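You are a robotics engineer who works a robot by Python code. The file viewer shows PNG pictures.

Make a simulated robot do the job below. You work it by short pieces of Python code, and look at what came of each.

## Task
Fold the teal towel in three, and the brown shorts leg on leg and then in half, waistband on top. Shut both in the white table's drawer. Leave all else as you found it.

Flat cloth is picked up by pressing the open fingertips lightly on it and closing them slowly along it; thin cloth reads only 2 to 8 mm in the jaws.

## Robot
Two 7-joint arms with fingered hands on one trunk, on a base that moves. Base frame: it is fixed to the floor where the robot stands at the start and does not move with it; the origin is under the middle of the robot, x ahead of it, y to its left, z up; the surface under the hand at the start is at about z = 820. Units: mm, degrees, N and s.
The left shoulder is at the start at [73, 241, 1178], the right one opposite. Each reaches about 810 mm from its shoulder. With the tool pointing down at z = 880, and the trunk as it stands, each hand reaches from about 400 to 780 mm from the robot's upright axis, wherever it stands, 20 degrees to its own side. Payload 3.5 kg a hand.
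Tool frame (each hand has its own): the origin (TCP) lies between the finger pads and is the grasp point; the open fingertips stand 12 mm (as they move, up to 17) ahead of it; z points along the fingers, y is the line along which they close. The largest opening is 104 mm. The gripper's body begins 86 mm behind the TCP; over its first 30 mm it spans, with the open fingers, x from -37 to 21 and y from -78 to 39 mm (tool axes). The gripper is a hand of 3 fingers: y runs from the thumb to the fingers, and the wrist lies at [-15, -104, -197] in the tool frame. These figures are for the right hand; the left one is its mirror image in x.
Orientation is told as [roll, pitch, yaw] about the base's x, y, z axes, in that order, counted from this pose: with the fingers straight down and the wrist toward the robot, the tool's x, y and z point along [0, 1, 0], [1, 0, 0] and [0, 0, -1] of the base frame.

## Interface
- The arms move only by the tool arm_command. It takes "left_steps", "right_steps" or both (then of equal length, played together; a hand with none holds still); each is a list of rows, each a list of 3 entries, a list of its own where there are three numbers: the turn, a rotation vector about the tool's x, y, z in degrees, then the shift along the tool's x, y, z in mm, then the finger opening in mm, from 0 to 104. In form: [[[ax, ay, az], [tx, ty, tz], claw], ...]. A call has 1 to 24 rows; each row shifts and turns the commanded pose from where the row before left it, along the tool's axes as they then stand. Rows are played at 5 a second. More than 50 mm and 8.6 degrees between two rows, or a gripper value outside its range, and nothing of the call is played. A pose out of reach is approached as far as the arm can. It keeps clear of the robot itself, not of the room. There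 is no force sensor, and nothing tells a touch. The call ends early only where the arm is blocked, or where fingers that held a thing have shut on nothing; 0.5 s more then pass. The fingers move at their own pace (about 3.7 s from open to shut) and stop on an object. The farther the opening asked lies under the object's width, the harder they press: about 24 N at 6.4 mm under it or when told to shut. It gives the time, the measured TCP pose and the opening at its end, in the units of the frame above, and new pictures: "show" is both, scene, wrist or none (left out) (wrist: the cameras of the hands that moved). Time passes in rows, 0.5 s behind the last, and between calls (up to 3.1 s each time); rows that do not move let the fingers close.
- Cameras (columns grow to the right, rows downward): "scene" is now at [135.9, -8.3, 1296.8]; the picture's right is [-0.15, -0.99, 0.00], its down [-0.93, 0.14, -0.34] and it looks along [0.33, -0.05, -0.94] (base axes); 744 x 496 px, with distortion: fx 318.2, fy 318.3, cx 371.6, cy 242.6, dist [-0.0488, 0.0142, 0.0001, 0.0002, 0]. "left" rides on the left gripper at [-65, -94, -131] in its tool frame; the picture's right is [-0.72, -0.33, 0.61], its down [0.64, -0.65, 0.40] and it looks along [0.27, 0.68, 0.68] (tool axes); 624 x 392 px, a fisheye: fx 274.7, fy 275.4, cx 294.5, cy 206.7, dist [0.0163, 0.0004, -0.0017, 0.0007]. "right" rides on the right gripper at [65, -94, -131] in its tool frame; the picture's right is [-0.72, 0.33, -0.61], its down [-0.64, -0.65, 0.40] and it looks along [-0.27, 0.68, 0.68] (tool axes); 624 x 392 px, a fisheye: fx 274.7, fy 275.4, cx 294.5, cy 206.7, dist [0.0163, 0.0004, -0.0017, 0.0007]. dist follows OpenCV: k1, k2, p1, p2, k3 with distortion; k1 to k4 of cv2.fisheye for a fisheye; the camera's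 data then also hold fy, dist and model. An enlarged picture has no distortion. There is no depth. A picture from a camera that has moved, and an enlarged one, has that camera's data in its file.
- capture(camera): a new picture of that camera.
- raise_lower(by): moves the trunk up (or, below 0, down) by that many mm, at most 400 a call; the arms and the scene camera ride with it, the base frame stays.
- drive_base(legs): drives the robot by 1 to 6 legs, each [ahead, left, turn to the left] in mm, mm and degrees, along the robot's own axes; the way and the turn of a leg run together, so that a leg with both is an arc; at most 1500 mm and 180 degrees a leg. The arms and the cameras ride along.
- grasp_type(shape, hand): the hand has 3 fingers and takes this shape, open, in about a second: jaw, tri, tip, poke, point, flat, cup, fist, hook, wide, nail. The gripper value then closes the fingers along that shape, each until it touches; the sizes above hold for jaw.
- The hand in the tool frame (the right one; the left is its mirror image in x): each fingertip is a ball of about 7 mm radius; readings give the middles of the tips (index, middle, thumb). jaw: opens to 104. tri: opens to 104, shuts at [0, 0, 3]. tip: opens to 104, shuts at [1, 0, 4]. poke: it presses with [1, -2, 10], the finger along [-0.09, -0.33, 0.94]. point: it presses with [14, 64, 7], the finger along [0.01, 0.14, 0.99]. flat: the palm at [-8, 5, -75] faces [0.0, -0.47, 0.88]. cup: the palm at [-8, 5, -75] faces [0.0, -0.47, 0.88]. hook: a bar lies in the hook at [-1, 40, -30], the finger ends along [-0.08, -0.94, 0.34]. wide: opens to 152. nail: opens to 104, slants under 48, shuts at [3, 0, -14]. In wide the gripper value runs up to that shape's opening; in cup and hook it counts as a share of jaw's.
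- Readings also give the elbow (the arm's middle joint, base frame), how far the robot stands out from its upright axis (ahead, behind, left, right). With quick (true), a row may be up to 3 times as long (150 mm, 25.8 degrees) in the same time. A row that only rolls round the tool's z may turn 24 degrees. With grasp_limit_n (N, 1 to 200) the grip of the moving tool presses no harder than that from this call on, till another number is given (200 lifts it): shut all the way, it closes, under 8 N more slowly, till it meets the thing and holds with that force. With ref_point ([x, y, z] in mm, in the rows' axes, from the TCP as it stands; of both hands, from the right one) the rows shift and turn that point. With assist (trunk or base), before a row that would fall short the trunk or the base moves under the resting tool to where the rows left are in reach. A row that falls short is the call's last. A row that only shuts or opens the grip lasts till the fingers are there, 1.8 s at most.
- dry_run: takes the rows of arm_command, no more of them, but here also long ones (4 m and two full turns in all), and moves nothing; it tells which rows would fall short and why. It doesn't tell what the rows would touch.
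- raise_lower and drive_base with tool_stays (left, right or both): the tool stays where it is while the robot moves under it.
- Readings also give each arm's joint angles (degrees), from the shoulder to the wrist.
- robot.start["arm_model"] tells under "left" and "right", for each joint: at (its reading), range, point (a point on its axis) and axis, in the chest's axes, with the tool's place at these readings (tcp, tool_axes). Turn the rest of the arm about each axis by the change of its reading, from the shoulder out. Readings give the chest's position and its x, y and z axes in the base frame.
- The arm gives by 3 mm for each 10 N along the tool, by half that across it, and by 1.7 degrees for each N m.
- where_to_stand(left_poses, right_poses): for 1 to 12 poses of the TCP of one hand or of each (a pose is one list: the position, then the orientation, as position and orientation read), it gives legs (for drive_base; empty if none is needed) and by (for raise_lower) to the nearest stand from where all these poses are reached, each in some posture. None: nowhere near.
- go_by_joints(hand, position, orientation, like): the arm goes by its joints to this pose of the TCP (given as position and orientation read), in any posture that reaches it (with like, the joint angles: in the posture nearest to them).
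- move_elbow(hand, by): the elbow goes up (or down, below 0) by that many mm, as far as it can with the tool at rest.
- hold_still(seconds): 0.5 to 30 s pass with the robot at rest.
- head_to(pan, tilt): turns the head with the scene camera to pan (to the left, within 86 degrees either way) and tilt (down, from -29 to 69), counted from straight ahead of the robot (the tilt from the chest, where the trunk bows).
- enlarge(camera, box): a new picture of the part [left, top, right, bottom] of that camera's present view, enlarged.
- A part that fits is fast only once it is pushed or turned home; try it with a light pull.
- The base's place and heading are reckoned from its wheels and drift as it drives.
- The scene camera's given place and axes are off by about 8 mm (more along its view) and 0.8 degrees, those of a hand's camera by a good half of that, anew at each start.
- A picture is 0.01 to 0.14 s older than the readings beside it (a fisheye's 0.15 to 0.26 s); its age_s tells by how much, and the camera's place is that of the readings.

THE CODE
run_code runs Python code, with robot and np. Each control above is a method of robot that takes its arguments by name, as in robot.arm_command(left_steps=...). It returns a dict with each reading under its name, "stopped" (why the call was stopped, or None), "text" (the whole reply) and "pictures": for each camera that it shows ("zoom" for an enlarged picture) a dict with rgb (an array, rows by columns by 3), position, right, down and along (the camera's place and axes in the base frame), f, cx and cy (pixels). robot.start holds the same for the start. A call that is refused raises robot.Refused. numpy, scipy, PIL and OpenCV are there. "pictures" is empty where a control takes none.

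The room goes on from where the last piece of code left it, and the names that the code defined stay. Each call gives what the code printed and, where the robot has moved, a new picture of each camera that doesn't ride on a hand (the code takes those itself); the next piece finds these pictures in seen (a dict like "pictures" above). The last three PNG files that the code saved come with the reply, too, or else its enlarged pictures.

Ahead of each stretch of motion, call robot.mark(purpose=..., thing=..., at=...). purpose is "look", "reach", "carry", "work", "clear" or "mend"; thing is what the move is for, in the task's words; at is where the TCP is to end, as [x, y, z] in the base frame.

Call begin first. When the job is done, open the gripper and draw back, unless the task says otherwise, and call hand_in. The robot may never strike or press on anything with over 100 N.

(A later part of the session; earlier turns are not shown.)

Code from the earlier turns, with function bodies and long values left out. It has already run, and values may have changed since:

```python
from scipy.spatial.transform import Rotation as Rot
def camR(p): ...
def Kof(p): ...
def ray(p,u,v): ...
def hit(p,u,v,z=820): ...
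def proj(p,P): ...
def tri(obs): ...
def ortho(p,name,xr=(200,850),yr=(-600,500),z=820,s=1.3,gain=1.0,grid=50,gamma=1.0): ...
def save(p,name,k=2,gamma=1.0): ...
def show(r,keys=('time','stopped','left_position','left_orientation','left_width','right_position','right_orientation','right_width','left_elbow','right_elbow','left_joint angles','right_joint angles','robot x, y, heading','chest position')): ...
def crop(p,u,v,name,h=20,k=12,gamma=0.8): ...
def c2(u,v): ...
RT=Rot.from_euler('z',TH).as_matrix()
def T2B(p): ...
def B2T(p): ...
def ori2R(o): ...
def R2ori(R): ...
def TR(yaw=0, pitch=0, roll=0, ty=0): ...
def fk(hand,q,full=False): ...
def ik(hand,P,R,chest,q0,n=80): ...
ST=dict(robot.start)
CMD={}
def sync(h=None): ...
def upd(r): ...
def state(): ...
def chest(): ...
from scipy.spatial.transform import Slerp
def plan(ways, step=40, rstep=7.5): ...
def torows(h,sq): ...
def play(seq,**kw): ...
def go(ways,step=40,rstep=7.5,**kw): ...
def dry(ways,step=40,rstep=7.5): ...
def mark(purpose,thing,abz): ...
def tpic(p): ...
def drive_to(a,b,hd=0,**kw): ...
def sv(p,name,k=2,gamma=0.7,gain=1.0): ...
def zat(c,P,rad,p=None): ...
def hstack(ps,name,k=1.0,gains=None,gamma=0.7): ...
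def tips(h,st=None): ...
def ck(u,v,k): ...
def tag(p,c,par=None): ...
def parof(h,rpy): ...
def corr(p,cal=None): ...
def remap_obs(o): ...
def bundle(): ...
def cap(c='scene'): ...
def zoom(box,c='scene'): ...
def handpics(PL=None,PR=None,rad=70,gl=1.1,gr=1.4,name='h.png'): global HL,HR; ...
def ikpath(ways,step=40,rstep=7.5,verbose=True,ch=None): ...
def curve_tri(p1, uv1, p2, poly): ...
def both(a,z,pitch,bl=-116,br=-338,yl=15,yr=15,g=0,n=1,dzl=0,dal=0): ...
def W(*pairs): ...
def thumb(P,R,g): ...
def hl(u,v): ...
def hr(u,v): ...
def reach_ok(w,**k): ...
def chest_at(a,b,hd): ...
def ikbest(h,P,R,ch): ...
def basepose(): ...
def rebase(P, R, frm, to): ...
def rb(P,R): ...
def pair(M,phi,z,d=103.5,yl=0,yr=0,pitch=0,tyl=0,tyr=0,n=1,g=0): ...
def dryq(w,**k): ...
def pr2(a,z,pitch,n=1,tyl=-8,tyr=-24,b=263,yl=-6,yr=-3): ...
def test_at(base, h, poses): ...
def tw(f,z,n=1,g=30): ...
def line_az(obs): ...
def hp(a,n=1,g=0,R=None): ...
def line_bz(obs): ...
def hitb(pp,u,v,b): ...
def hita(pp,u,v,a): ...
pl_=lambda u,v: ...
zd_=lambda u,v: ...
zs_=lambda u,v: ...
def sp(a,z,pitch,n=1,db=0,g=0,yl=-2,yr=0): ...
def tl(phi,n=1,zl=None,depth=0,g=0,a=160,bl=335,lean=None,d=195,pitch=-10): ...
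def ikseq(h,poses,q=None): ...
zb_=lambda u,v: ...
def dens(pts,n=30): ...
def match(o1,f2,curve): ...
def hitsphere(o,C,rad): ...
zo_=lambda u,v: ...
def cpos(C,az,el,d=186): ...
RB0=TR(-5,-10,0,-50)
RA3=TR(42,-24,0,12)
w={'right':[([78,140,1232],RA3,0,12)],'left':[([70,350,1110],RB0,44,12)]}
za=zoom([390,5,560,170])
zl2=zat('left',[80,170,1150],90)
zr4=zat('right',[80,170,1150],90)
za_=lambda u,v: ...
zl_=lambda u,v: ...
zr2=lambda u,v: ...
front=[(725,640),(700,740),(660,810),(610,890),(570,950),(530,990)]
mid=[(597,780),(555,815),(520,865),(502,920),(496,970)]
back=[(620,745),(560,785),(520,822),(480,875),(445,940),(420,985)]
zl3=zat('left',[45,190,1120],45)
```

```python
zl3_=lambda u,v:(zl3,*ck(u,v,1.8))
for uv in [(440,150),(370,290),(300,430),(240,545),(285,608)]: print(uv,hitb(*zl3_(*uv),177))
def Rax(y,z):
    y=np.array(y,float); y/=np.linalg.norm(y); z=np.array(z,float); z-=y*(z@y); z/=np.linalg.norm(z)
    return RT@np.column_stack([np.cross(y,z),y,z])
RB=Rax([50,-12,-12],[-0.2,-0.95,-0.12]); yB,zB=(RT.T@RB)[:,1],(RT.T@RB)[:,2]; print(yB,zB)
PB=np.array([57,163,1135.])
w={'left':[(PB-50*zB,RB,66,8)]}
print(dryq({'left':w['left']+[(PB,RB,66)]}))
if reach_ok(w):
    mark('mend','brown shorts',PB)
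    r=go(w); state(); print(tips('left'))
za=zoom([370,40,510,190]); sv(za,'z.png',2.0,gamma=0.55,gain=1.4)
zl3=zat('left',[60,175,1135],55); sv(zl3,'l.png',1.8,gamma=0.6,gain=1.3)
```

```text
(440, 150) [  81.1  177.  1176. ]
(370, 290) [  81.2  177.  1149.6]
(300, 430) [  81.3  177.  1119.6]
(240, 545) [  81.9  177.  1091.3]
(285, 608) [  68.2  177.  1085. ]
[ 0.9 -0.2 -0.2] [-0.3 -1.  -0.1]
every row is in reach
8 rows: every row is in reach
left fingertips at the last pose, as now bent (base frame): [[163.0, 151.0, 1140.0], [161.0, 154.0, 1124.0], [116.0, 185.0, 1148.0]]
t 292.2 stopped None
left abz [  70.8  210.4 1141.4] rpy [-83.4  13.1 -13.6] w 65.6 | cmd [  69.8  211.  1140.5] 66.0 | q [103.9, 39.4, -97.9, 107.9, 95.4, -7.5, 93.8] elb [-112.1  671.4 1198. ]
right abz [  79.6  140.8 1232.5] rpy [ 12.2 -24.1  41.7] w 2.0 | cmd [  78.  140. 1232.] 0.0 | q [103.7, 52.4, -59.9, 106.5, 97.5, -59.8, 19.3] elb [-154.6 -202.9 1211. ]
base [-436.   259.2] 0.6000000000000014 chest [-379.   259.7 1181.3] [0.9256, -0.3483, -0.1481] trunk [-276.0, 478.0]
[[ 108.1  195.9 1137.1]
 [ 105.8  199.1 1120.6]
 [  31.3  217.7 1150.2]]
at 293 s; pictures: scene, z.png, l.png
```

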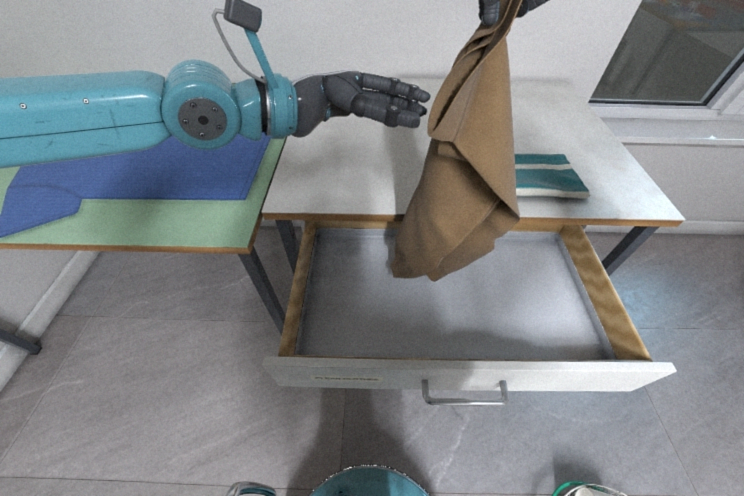

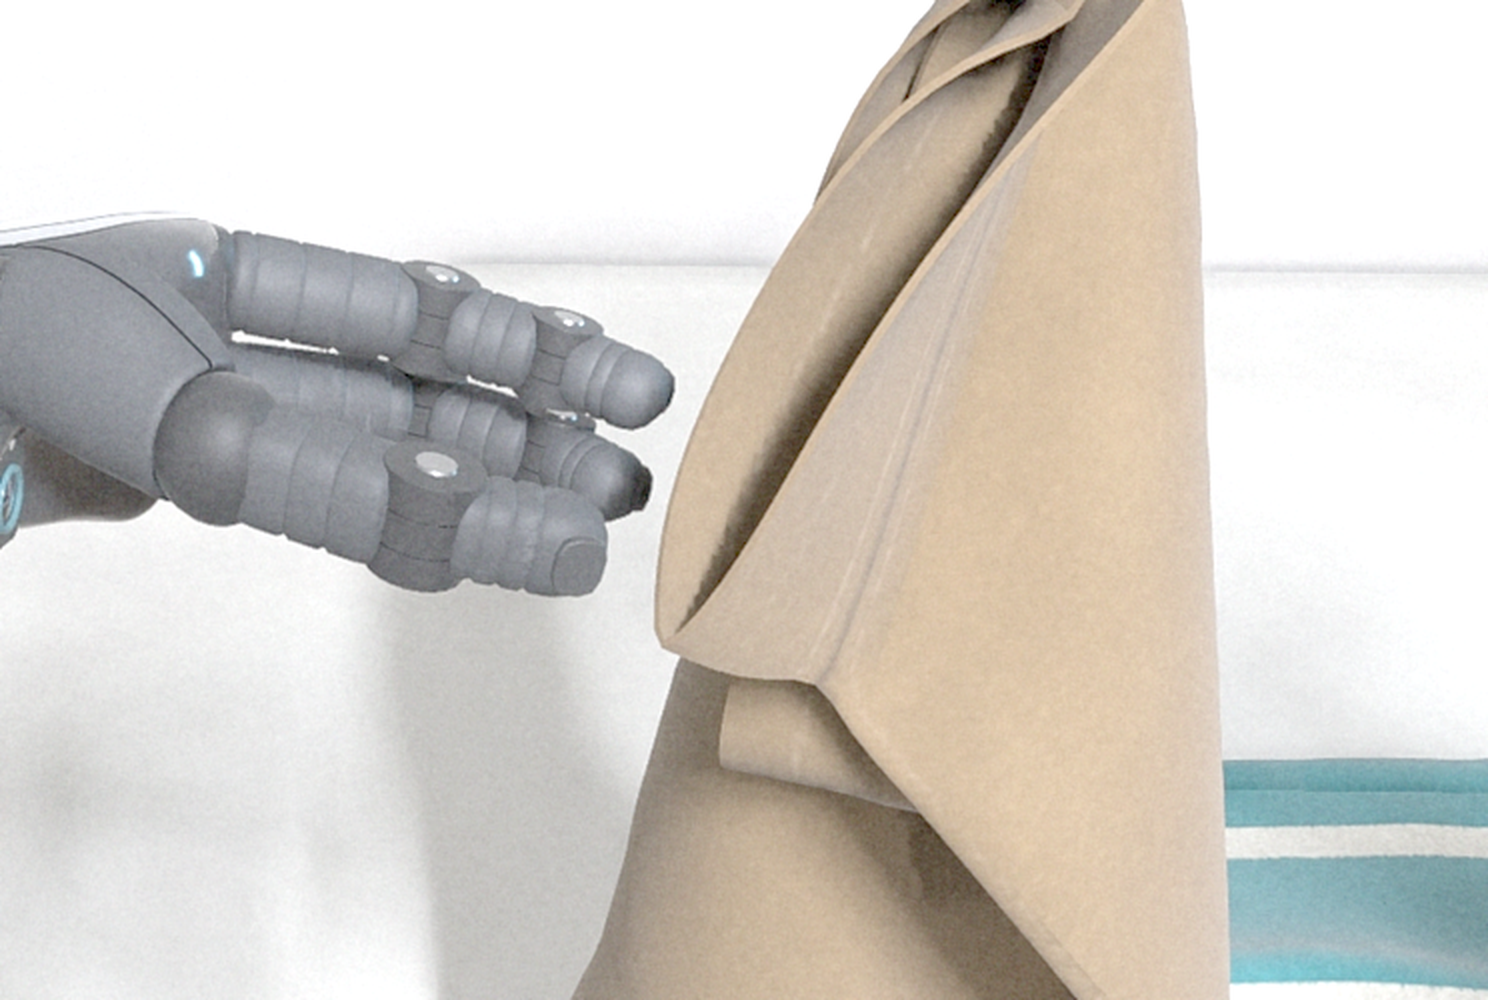

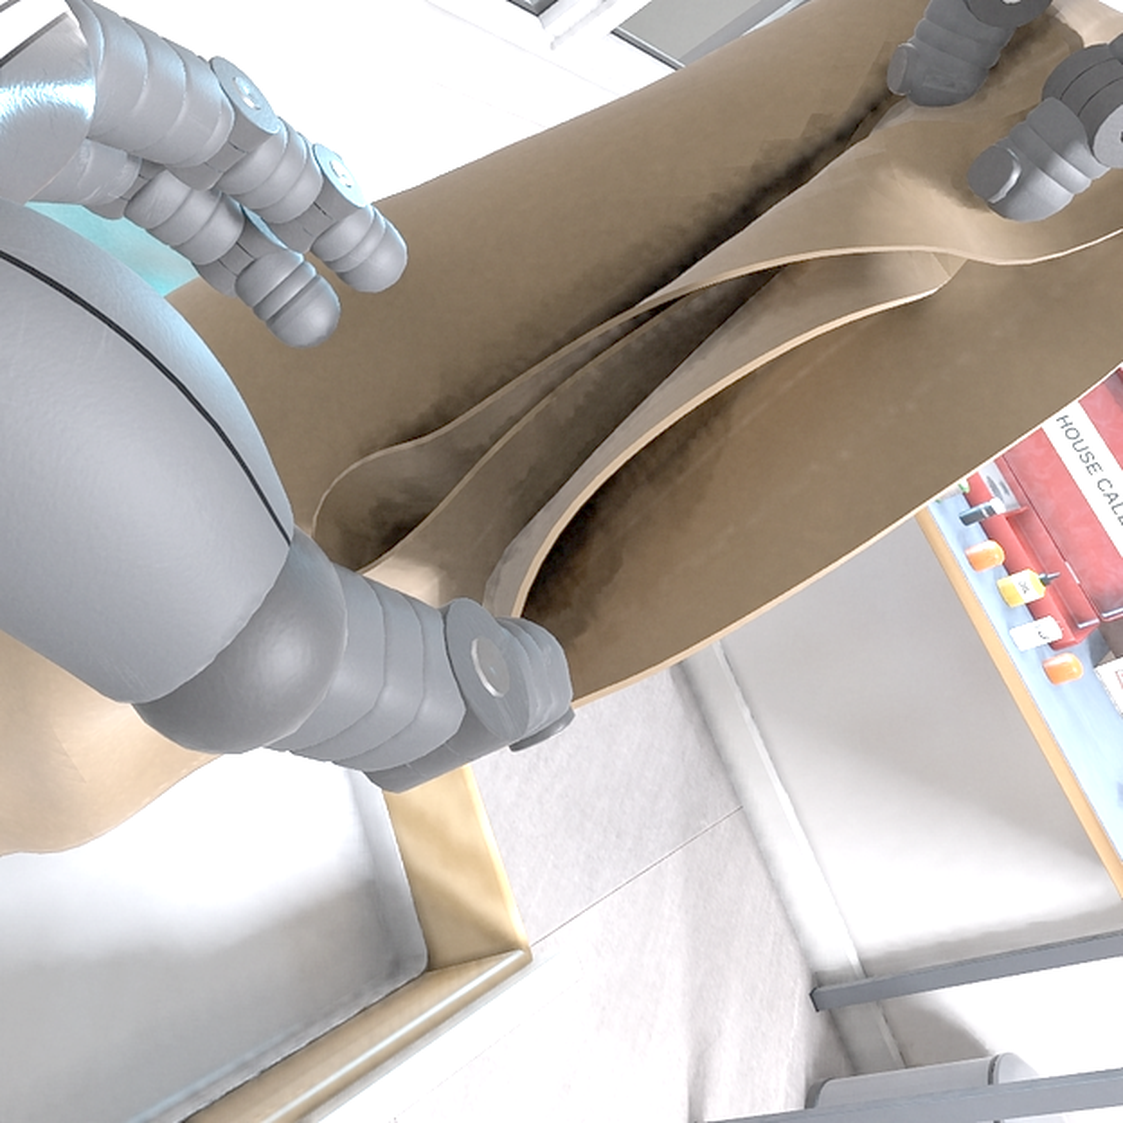

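```python
w={'left':[([51,200,1138],RB,76,3),([49,165,1135],RB,76,5)]}
if reach_ok(w):
    r=go(w); state(); print(tips('left'))
za=zoom([390,40,530,190]); sv(za,'z.png',2.0,gamma=0.55,gain=1.4)
zl3=zat('left',[58,168,1135],50); sv(zl3,'l.png',1.8,gamma=0.6,gain=1.3)
```

```text
8 rows: every row is in reach
left fingertips at the last pose, as now bent (base frame): [[136.0, 109.0, 1132.0], [134.0, 113.0, 1116.0], [71.0, 156.0, 1145.0]]
t 294.6 stopped None
left abz [  50.1  164.5 1136.7] rpy [-83.4  13.  -13.5] w 76.5 | cmd [  49.  165. 1135.] 76.0 | q [93.1, 33.3, -85.7, 110.1, 59.2, -17.8, 124.4] elb [ -95.   643.7 1156. ]
right abz [  79.7  140.5 1232.3] rpy [ 12.2 -24.1  41.7] w 2.0 | cmd [  78.  140. 1232.] 0.0 | q [104.5, 52.7, -61.1, 106.5, 98.0, -59.1, 19.1] elb [-156.1 -204.5 1214. ]
base [-436.   259.2] 0.6000000000000014 chest [-379.1  259.6 1181.8] [0.9257, -0.3483, -0.1477] trunk [-276.0, 478.0]
[[  92.2  149.1 1131.5]
 [  90.4  152.1 1114.7]
 [   5.4  172.3 1146.4]]
at 295 s; pictures: scene, z.png, l.png
```

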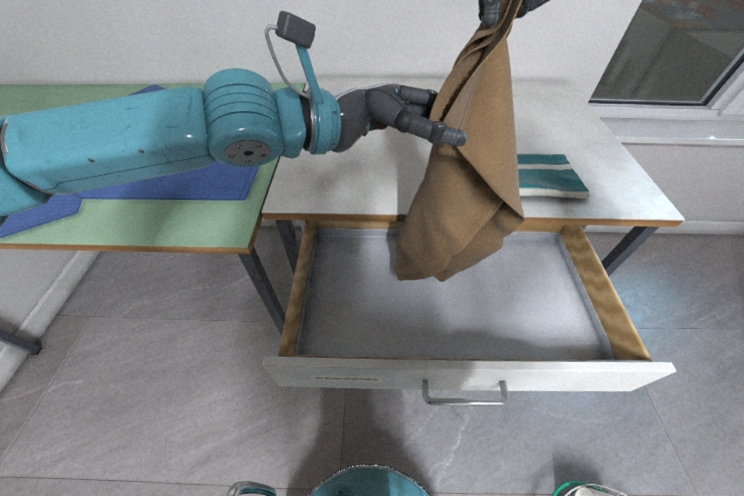

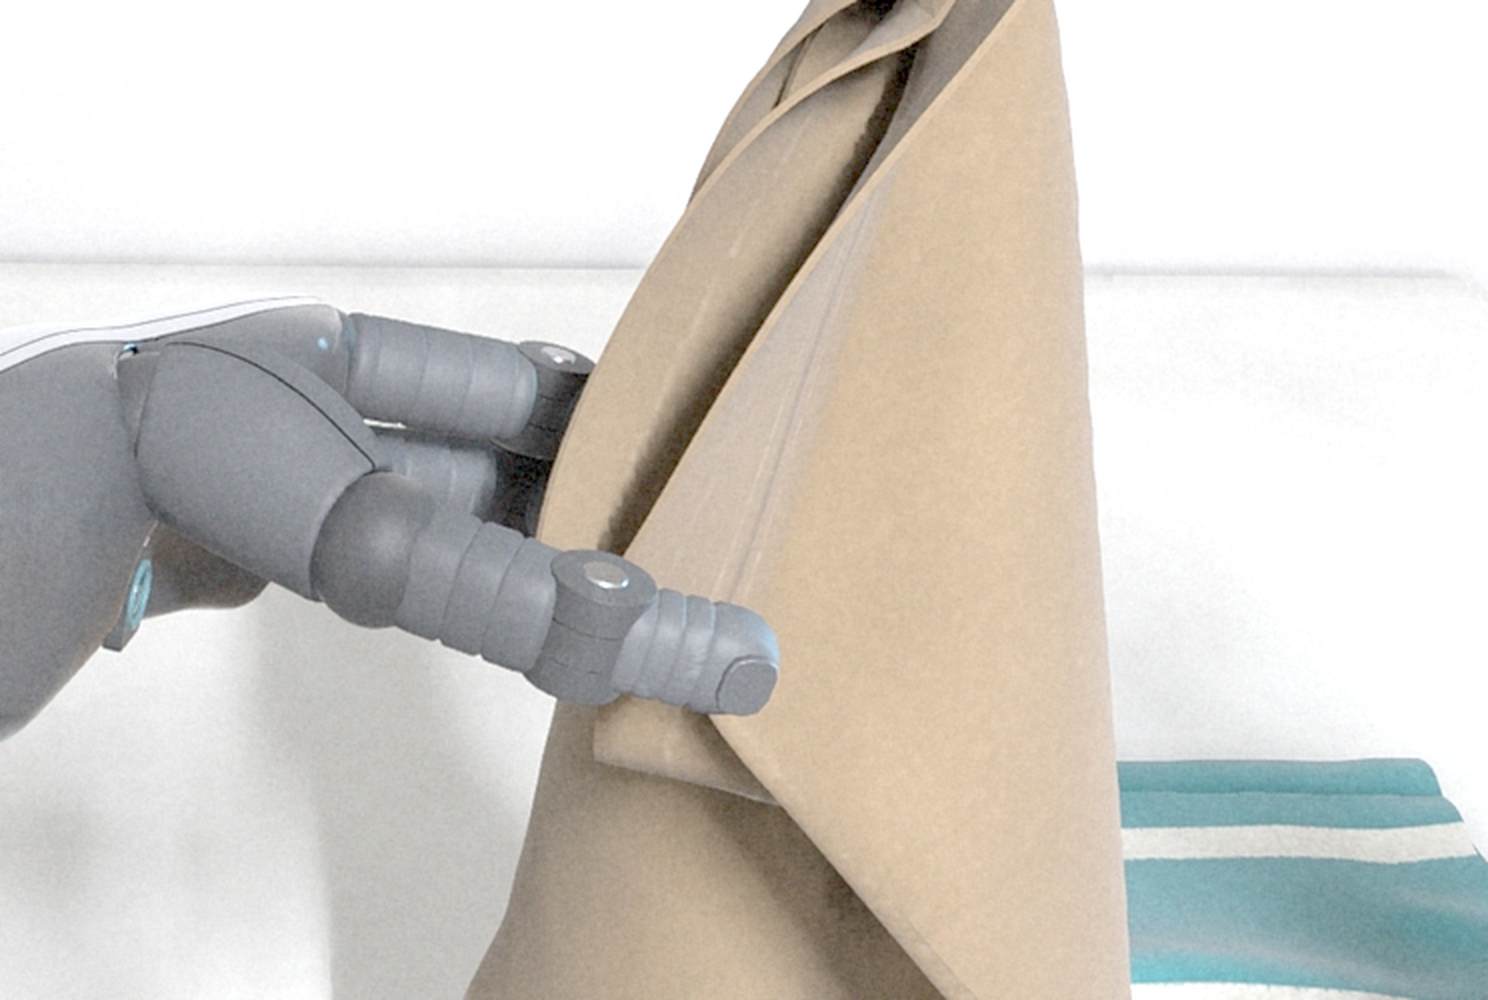

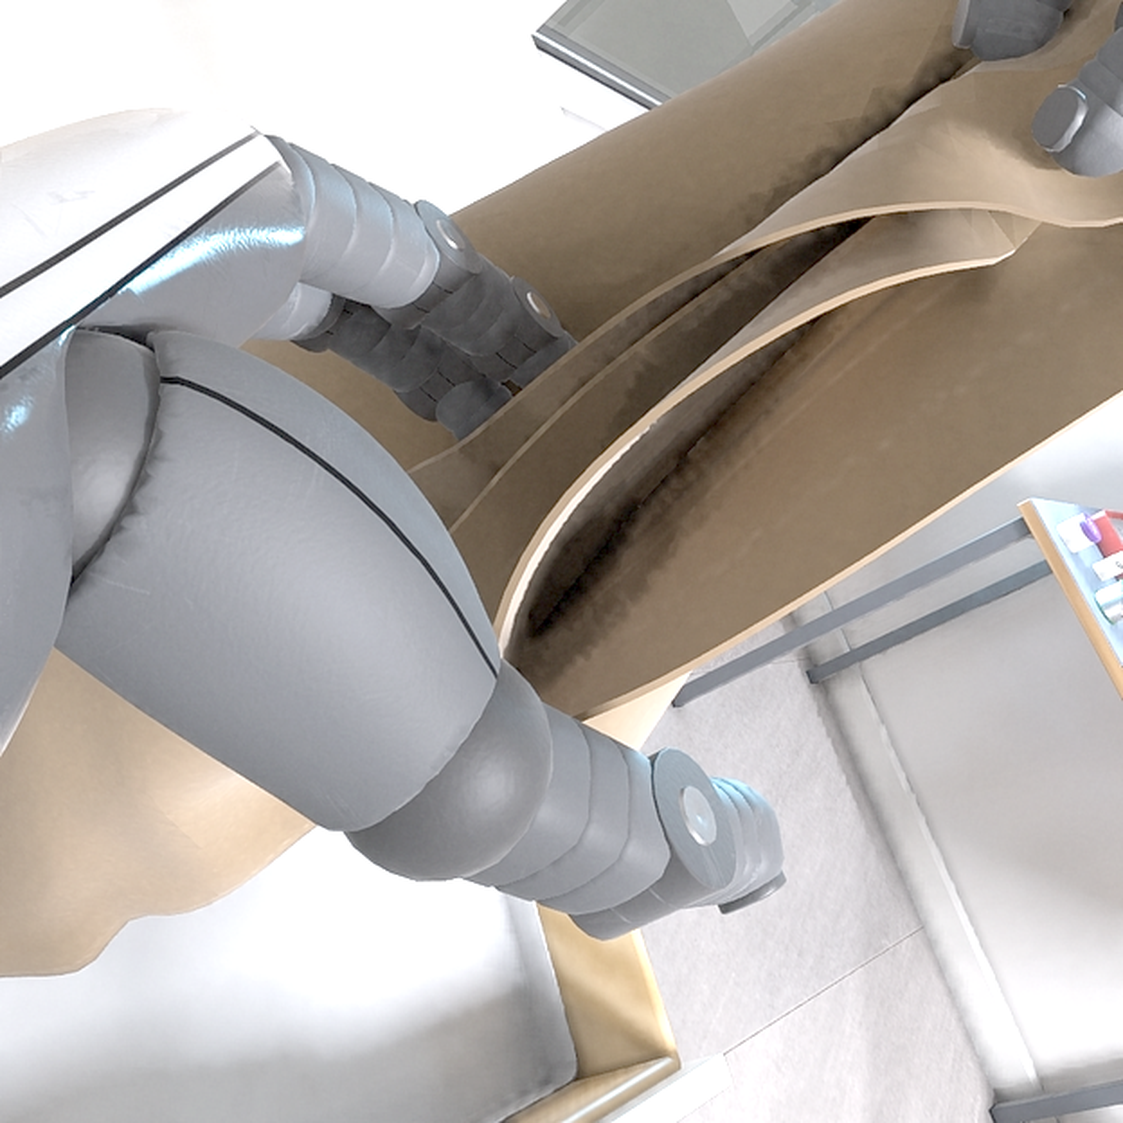

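```python
state()
import inspect
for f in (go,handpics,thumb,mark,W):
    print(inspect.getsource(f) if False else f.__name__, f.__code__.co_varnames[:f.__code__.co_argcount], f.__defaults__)
s=cap('scene'); l=cap('left'); r_=cap('right')
sv(s,'s.png',1.5); sv(l,'l.png',2); sv(r_,'r.png',2)
```

```text
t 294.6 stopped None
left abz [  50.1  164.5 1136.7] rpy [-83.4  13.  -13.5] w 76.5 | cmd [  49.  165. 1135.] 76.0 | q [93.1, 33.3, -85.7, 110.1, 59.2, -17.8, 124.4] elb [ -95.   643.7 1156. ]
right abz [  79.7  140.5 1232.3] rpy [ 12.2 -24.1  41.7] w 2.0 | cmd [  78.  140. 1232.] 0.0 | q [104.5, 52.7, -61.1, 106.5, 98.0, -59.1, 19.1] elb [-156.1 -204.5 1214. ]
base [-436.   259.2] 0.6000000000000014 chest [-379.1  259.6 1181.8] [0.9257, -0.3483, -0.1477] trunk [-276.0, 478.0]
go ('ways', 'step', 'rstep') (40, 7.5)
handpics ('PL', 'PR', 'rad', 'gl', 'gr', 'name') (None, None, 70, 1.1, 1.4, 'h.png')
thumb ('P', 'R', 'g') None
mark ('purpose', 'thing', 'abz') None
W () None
at 298 s; pictures: s.png, l.png, r.png
```

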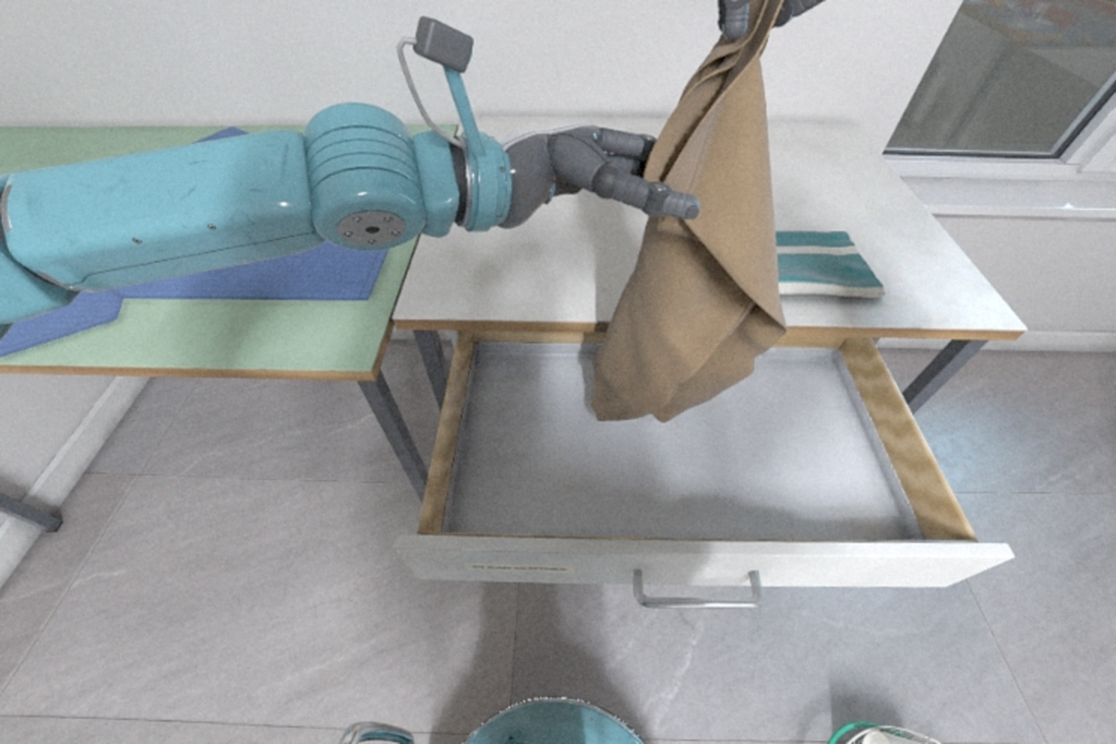

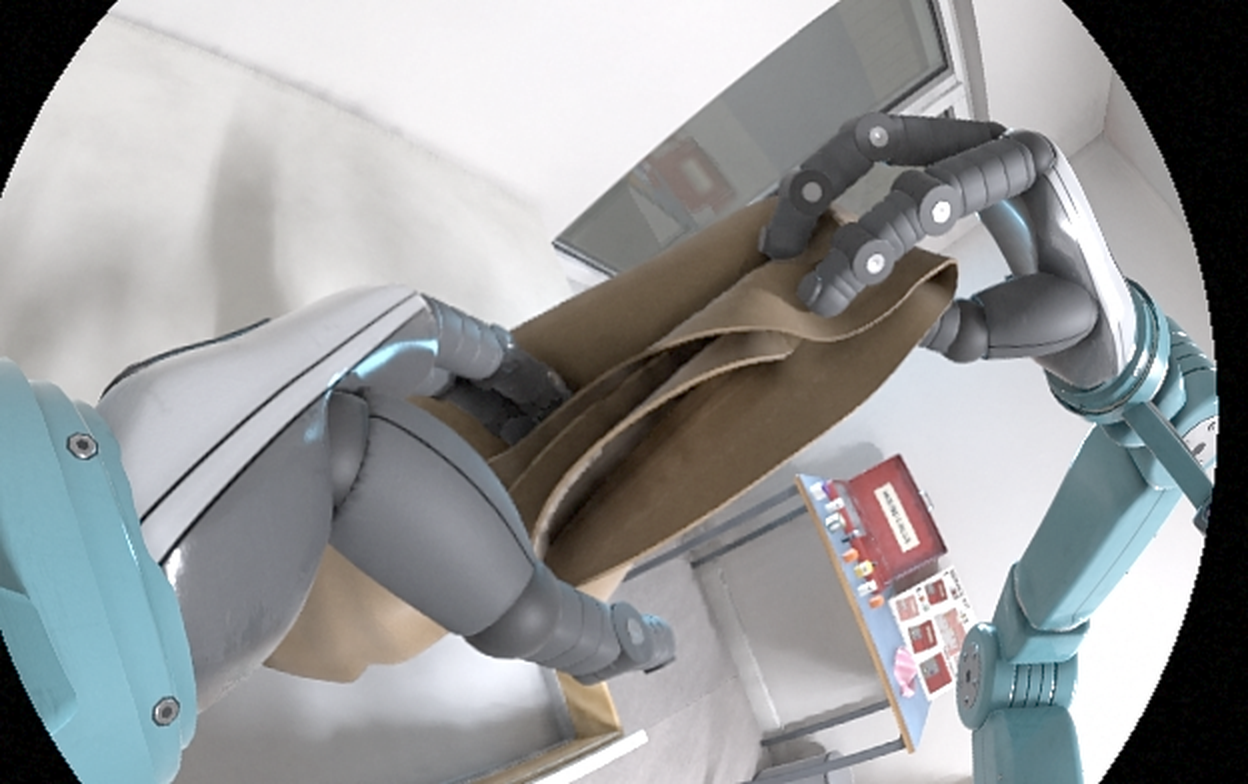

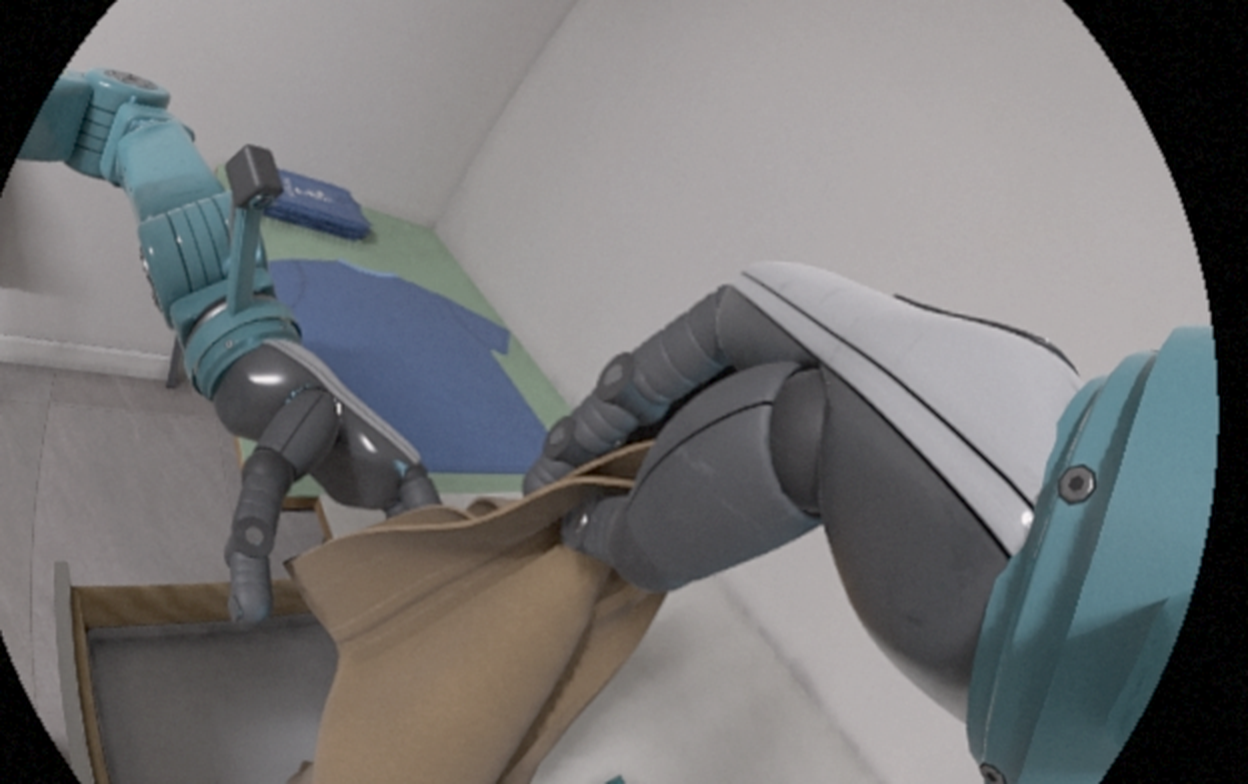

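```python
P=np.array([49,165,1135.])+7*np.array(yB)
w={'left':[(P,RB,36,6),(P,RB,0,10),(P,RB,0,3)]}
print(P, reach_ok(w))
mark('mend','brown shorts',P)
go(w); state()
s=cap('scene'); l=cap('left'); r_=cap('right')
sv(s,'s.png',1.5); sv(l,'l.png',2); sv(r_,'r.png',2)
```

```text
19 rows: every row is in reach
left fingertips at the last pose, as now bent (base frame): [[146.0, 102.0, 1130.0], [144.0, 106.0, 1113.0], [73.0, 155.0, 1145.0]]
[  55.6  163.4 1133.4] True
t 302.6 stopped None
left abz [  56.8  162.8 1135.5] rpy [-83.4  12.9 -13.5] w 3.4 | cmd [  55.6  163.4 1133.4] 0.0 | q [94.0, 32.6, -86.9, 108.3, 61.0, -16.4, 122.9] elb [ -92.6  640.3 1159. ]
right abz [  79.6  140.8 1231.5] rpy [ 12.2 -24.   41.7] w 2.0 | cmd [  78.  140. 1232.] 0.0 | q [104.4, 52.7, -61.1, 106.6, 98.0, -59.0, 19.2] elb [-156.1 -204.5 1214. ]
base [-436.   259.2] 0.6000000000000014 chest [-379.1  259.5 1181.8] [0.9257, -0.3483, -0.1477] trunk [-276.0, 478.0]
at 303 s; pictures: scene, s.png, l.png, r.png
```

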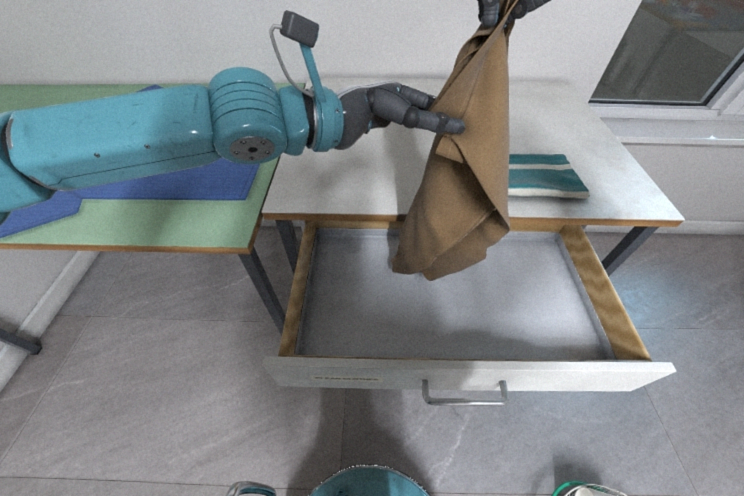

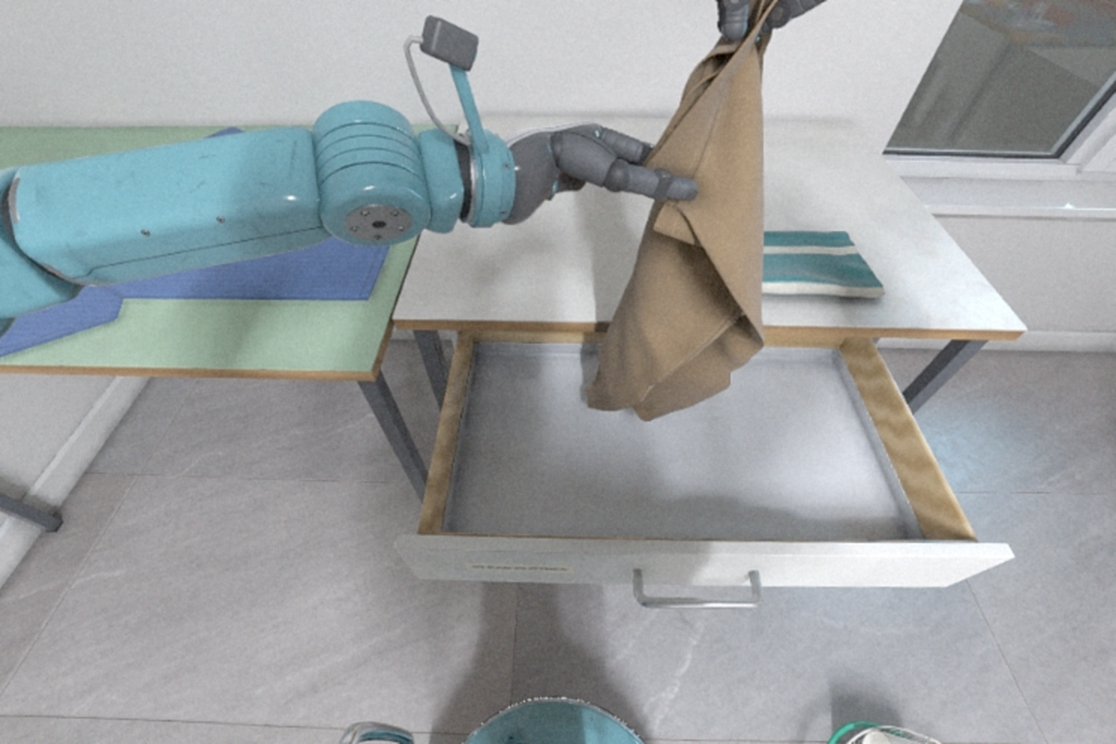

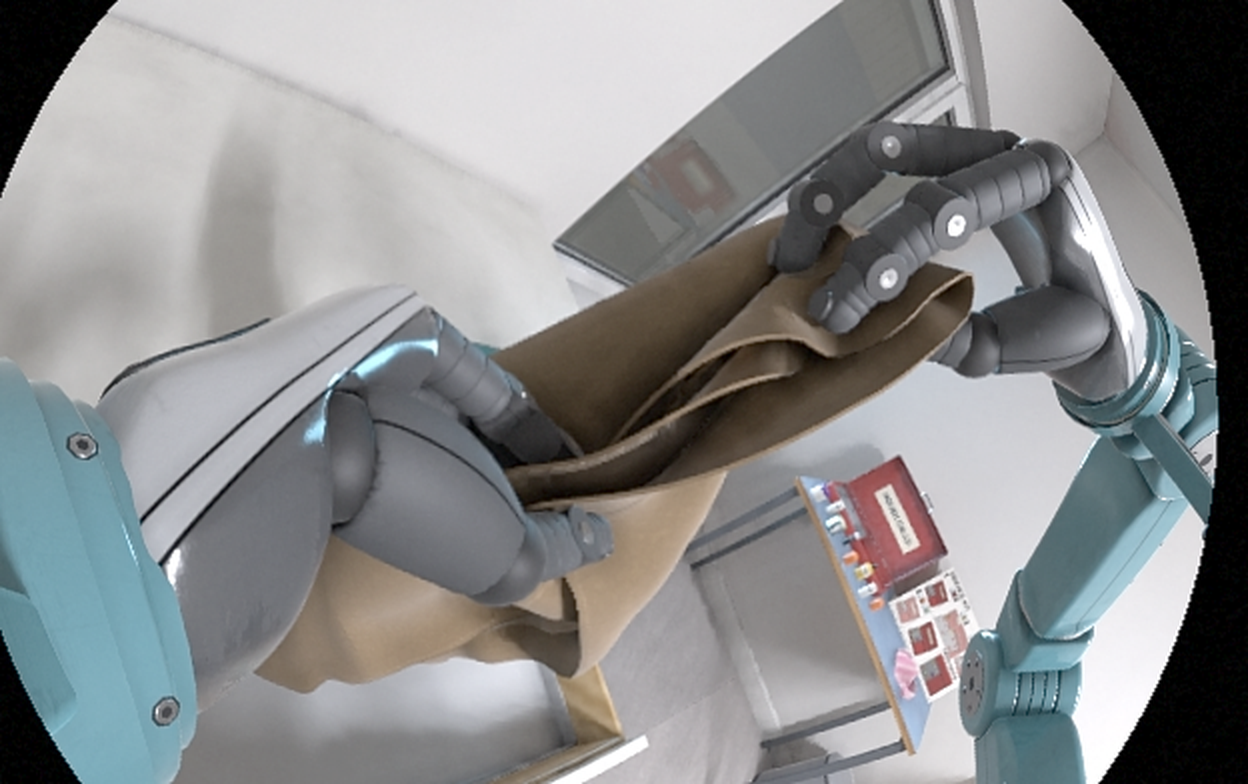

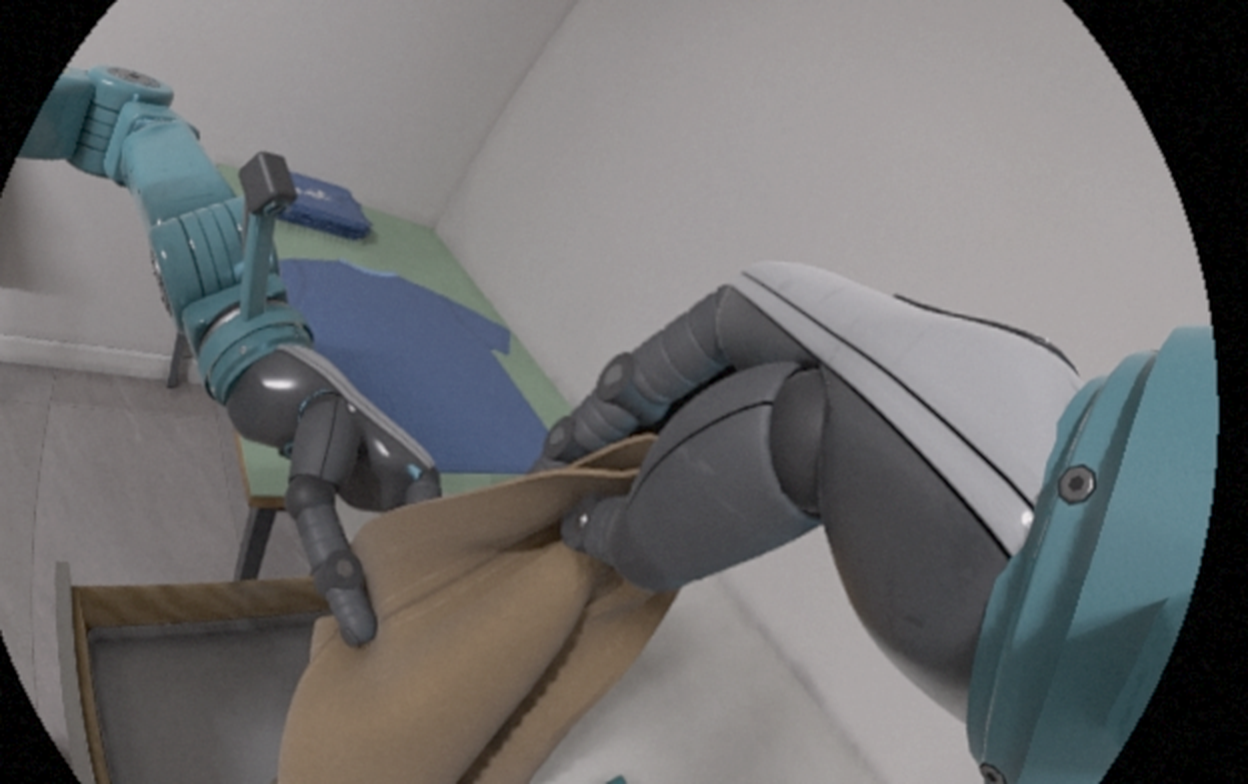

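```python
import inspect
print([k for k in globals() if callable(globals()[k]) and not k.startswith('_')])
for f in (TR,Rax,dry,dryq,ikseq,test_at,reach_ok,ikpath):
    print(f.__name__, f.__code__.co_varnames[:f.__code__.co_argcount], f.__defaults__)
print(np.round(TR(0,0,0,0),2)); print(np.round(RA3,2)); print(np.round(RB,2)); print(CMD)
```

```text
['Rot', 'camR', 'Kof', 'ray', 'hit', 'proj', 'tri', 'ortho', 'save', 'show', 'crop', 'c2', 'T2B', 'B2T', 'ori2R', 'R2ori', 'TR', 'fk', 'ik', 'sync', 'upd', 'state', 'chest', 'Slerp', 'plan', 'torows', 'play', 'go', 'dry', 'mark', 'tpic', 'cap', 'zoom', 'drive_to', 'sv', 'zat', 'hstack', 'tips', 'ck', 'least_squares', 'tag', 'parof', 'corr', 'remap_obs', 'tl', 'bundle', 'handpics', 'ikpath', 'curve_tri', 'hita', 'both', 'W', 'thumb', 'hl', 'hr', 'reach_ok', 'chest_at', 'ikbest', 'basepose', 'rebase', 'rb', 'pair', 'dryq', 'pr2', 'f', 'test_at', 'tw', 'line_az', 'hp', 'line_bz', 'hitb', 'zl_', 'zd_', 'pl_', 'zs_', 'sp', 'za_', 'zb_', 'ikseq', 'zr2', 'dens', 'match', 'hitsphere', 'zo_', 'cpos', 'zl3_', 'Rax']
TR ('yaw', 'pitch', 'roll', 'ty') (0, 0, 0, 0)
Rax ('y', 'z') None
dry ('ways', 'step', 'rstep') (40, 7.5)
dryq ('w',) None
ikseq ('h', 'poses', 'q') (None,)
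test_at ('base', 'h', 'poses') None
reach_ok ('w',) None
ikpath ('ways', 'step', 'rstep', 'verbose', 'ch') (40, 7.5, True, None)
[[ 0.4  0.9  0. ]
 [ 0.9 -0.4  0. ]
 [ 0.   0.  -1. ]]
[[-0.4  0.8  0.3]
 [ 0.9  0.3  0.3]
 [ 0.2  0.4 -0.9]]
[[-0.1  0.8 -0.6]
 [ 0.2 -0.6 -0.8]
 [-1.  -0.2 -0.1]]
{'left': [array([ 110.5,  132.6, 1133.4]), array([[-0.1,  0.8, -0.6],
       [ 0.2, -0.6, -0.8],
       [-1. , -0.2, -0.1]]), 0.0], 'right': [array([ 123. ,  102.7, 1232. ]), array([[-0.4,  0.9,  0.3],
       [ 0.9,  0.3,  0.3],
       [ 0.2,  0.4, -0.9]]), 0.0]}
at 303 s; pictures: none, as the robot has not moved
```

```python
np.set_printoptions(precision=2,suppress=True)
Rt=Rot.from_euler('z',21,degrees=True).as_matrix()
def RT(R): return Rt@R
print(RT(RB).T, RT(RA3).T, RT(TR(0,0,0,0)).T)
def body(h,P,R):
    m=1 if h=='right' else -1
    pts=[([65*m,-94,-131],28),([35*m,-75,-131],10),([-5*m,-40,-100],45),([-5*m,-10,-70],32),([0,20,-45],25),([0,-30,-45],20),([-15*m,-104,-197],50),([-8*m,-70,-145],42)]
    return [(np.array(P)+RT(R)@np.array(p),r) for p,r in pts]
def gap(PL,RL,PR,RR):
    return min((np.linalg.norm(p-q)-r-s,i,j) for i,(p,r) in enumerate(body('left',PL,RL)) for j,(q,s) in enumerate(body('right',PR,RR)))
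def slerp(R0,R1,t): return Slerp([0,1],Rot.from_matrix([R0,R1]))(t).as_matrix()
PB0=np.array([55.6,163.4,1133.4]); PA0=np.array([78,140,1232.])
print(gap(PB0,RB,PA0,RA3))
RL1=TR(0,-8,0,-32); RR1=TR(0,-8,0,20)
PA1=np.array([130,120,1185.]); d1=np.array([0,101,12.]); d0=PB0-PA0
def mid(t):
    PA=PA0+(PA1-PA0)*t
    d=d0*(1-t)+d1*t; d=d/np.linalg.norm(d)*(np.linalg.norm(d0)*(1-t)+np.linalg.norm(d1)*t-8*np.sin(np.pi*t))
    return PA+d,slerp(RB,RL1,t),PA,slerp(RA3,RR1,t)
for t in np.linspace(0,1,7):
    m=mid(t); print(round(t,2),m[0],m[2],gap(*m))
ts=[.25,.5,.75,1]
w={'left':[(mid(t)[0],mid(t)[1],0,5) for t in ts],'right':[(mid(t)[2],mid(t)[3],0,5) for t in ts]}
print(reach_ok(w)); ikpath(w)
```

```text
Traceback (most recent call last):
  File "code152", line 4, in <module>
    print(RT(RB).T, RT(RA3).T, RT(TR(0,0,0,0)).T)
                                  ~~^^^^^^^^^
  File "code6", line 10, in TR
    return RT@ori2R([roll,pitch,yaw])@Rot.from_euler('y',ty,degrees=True).as_matrix()
           ~~^~~~~~~~~~~~~~~~~~~~~~~~
ValueError: matmul: Input operand 0 does not have enough dimensions (has 0, gufunc core with signature (n?,k),(k,m?)->(n?,m?) requires 1)
at 303 s; pictures: none, as the robot has not moved
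```

```python
RT=Rot.from_euler('z',-21,degrees=True).as_matrix()
print(np.abs(TR(42,-24,0,12)-RA3).max(), T2B([55.6,163.4,1133.4]), CMD['left'][0])
def inT(R): return RT.T@R
np.set_printoptions(precision=2,suppress=True)
print(inT(RB).T, inT(RA3).T, inT(TR(0,0,0,0)).T)
def body_(h,P,R):
    m=1 if h=='right' else -1
    pts=[([65*m,-94,-131],28),([35*m,-75,-131],10),([-5*m,-40,-100],45),([-5*m,-10,-70],32),([0,20,-45],25),([0,-30,-45],20),([-15*m,-104,-197],50),([-8*m,-70,-145],42)]
    return [(np.array(P)+inT(R)@np.array(p),r) for p,r in pts]
def gap_(PL,RL,PR,RR):
    return min((round(np.linalg.norm(p-q)-r-s,1),i,j) for i,(p,r) in enumerate(body_('left',PL,RL)) for j,(q,s) in enumerate(body_('right',PR,RR)))
def slerp_(R0,R1,t): return Slerp([0,1],Rot.from_matrix([R0,R1]))(t).as_matrix()
PB0=np.array([55.6,163.4,1133.4]); PA0=np.array([78,140,1232.])
print(gap_(PB0,RB,PA0,RA3))
RL1_=TR(0,-8,0,-32); RR1_=TR(0,-8,0,20)
PA1_=np.array([130,120,1185.]); d1_=np.array([0,101,12.]); d0_=PB0-PA0
def mid_(t):
    PA=PA0+(PA1_-PA0)*t
    d=d0_*(1-t)+d1_*t; d=d/np.linalg.norm(d)*(np.linalg.norm(d0_)*(1-t)+np.linalg.norm(d1_)*t-8*np.sin(np.pi*t))
    return PA+d,slerp_(RB,RL1_,t),PA,slerp_(RA3,RR1_,t)
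for t in np.linspace(0,1,7):
    m=mid_(t); print(round(t,2),m[0],m[2],gap_(*m))
ts_=[.25,.5,.75,1]
w={'left':[(mid_(t)[0],mid_(t)[1],0,5) for t in ts_],'right':[(mid_(t)[2],mid_(t)[3],0,5) for t in ts_]}
print(reach_ok(w)); ikpath(w)
```

```text
0.0 [ 110.46  132.62 1133.4 ] [ 110.49  132.62 1133.41]
[[-0.19  0.16 -0.97]
 [ 0.95 -0.23 -0.23]
 [-0.26 -0.96 -0.11]] [[-0.72  0.67  0.19]
 [ 0.68  0.61  0.41]
 [ 0.16  0.42 -0.89]] [[-0.  1.  0.]
 [ 1. -0.  0.]
 [ 0.  0. -1.]]
(np.float64(111.9), 4, 4)
0.0 [  55.6  163.4 1133.4] [  78.  140. 1232.] (np.float64(111.9), 4, 4)
0.17 [  66.04  176.82 1135.57] [  86.67  136.67 1224.17] (np.float64(104.9), 4, 4)
0.33 [  77.47  192.27 1142.48] [  95.33  133.33 1216.33] (np.float64(99.5), 4, 4)
0.5 [  90.15  206.93 1154.95] [ 104.   130.  1208.5] (np.float64(95.6), 4, 4)
0.67 [ 103.7  216.9 1170.8] [ 112.67  126.67 1200.67] (np.float64(92.8), 4, 4)
0.83 [ 117.19  221.04 1185.7 ] [ 121.33  123.33 1192.83] (np.float64(75.7), 0, 0)
1.0 [ 130.  221. 1197.] [ 130.  120. 1185.] (np.float64(43.8), 0, 0)
20 rows: every row is in reach
left fingertips at the last pose, as now bent (base frame): [[209.0, 151.0, 1197.0], [214.0, 163.0, 1189.0], [197.0, 163.0, 1195.0]]
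right fingertips at the last pose, as now bent (base frame): [[170.0, 72.0, 1185.0], [179.0, 51.0, 1177.0], [162.0, 57.0, 1181.0]]
True
left worst 0.3 q [129.26  22.88 -98.86  96.12  77.63 -51.8   94.14] elbow [-110.91  592.93 1322.85]
right worst 0.2 q [110.62  46.2  -72.67 105.34  74.15 -75.01  67.25] elbow [-134.79 -178.09 1235.25]
at 303 s; pictures: scene
```

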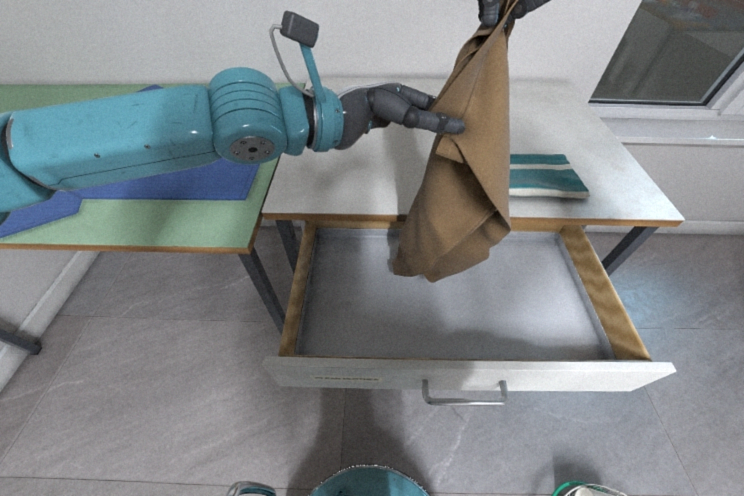

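```python
RL1_=TR(0,-20,0,-32); RR1_=TR(0,-20,0,20)
PA1_=np.array([140,120,1190.]); d1_=np.array([0,101,12.])
w={'left':[(mid_(t)[0],mid_(t)[1],0,n) for t,n in zip(ts_,(6,5,5,7))],'right':[(mid_(t)[2],mid_(t)[3],0,n) for t,n in zip(ts_,(6,5,5,7))]}
print([gap_(*mid_(t))[0] for t in ts_])
if reach_ok(w):
    mark('mend','brown shorts',mid_(1)[0])
    go(w); state()
    s=cap('scene'); l=cap('left'); r_=cap('right')
    sv(s,'s.png',1.5); sv(l,'l.png',2); sv(r_,'r.png',2)
```

```text
[np.float64(102.0), np.float64(96.1), np.float64(91.3), np.float64(43.8)]
23 rows: every row is in reach
left fingertips at the last pose, as now bent (base frame): [[218.0, 148.0, 1204.0], [225.0, 158.0, 1197.0], [207.0, 159.0, 1199.0]]
right fingertips at the last pose, as now bent (base frame): [[179.0, 69.0, 1191.0], [189.0, 47.0, 1186.0], [172.0, 54.0, 1187.0]]
t 308.4 stopped None
left abz [ 140.78  217.28 1201.8 ] rpy [-31.8 -20.   -0.1] w 3.1 | cmd [ 140.  221. 1202.] 0.0 | q [126.4, 23.9, -97.5, 102.0, 57.9, -52.2, 103.0] elb [-105.29  597.98 1308.  ]
right abz [ 141.14  123.16 1192.7 ] rpy [ 20.1 -20.4   0.2] w 2.0 | cmd [ 140.  120. 1190.] 0.0 | q [106.6, 48.6, -70.5, 112.8, 60.6, -69.7, 71.1] elb [-140.05 -187.65 1218.  ]
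base [-436.03  259.15] 0.6000000000000014 chest [-378.62  259.45 1180.5 ] [0.9255, -0.3482, -0.1488] trunk [-276.0, 478.0]
at 309 s; pictures: scene, s.png, l.png, r.png
```

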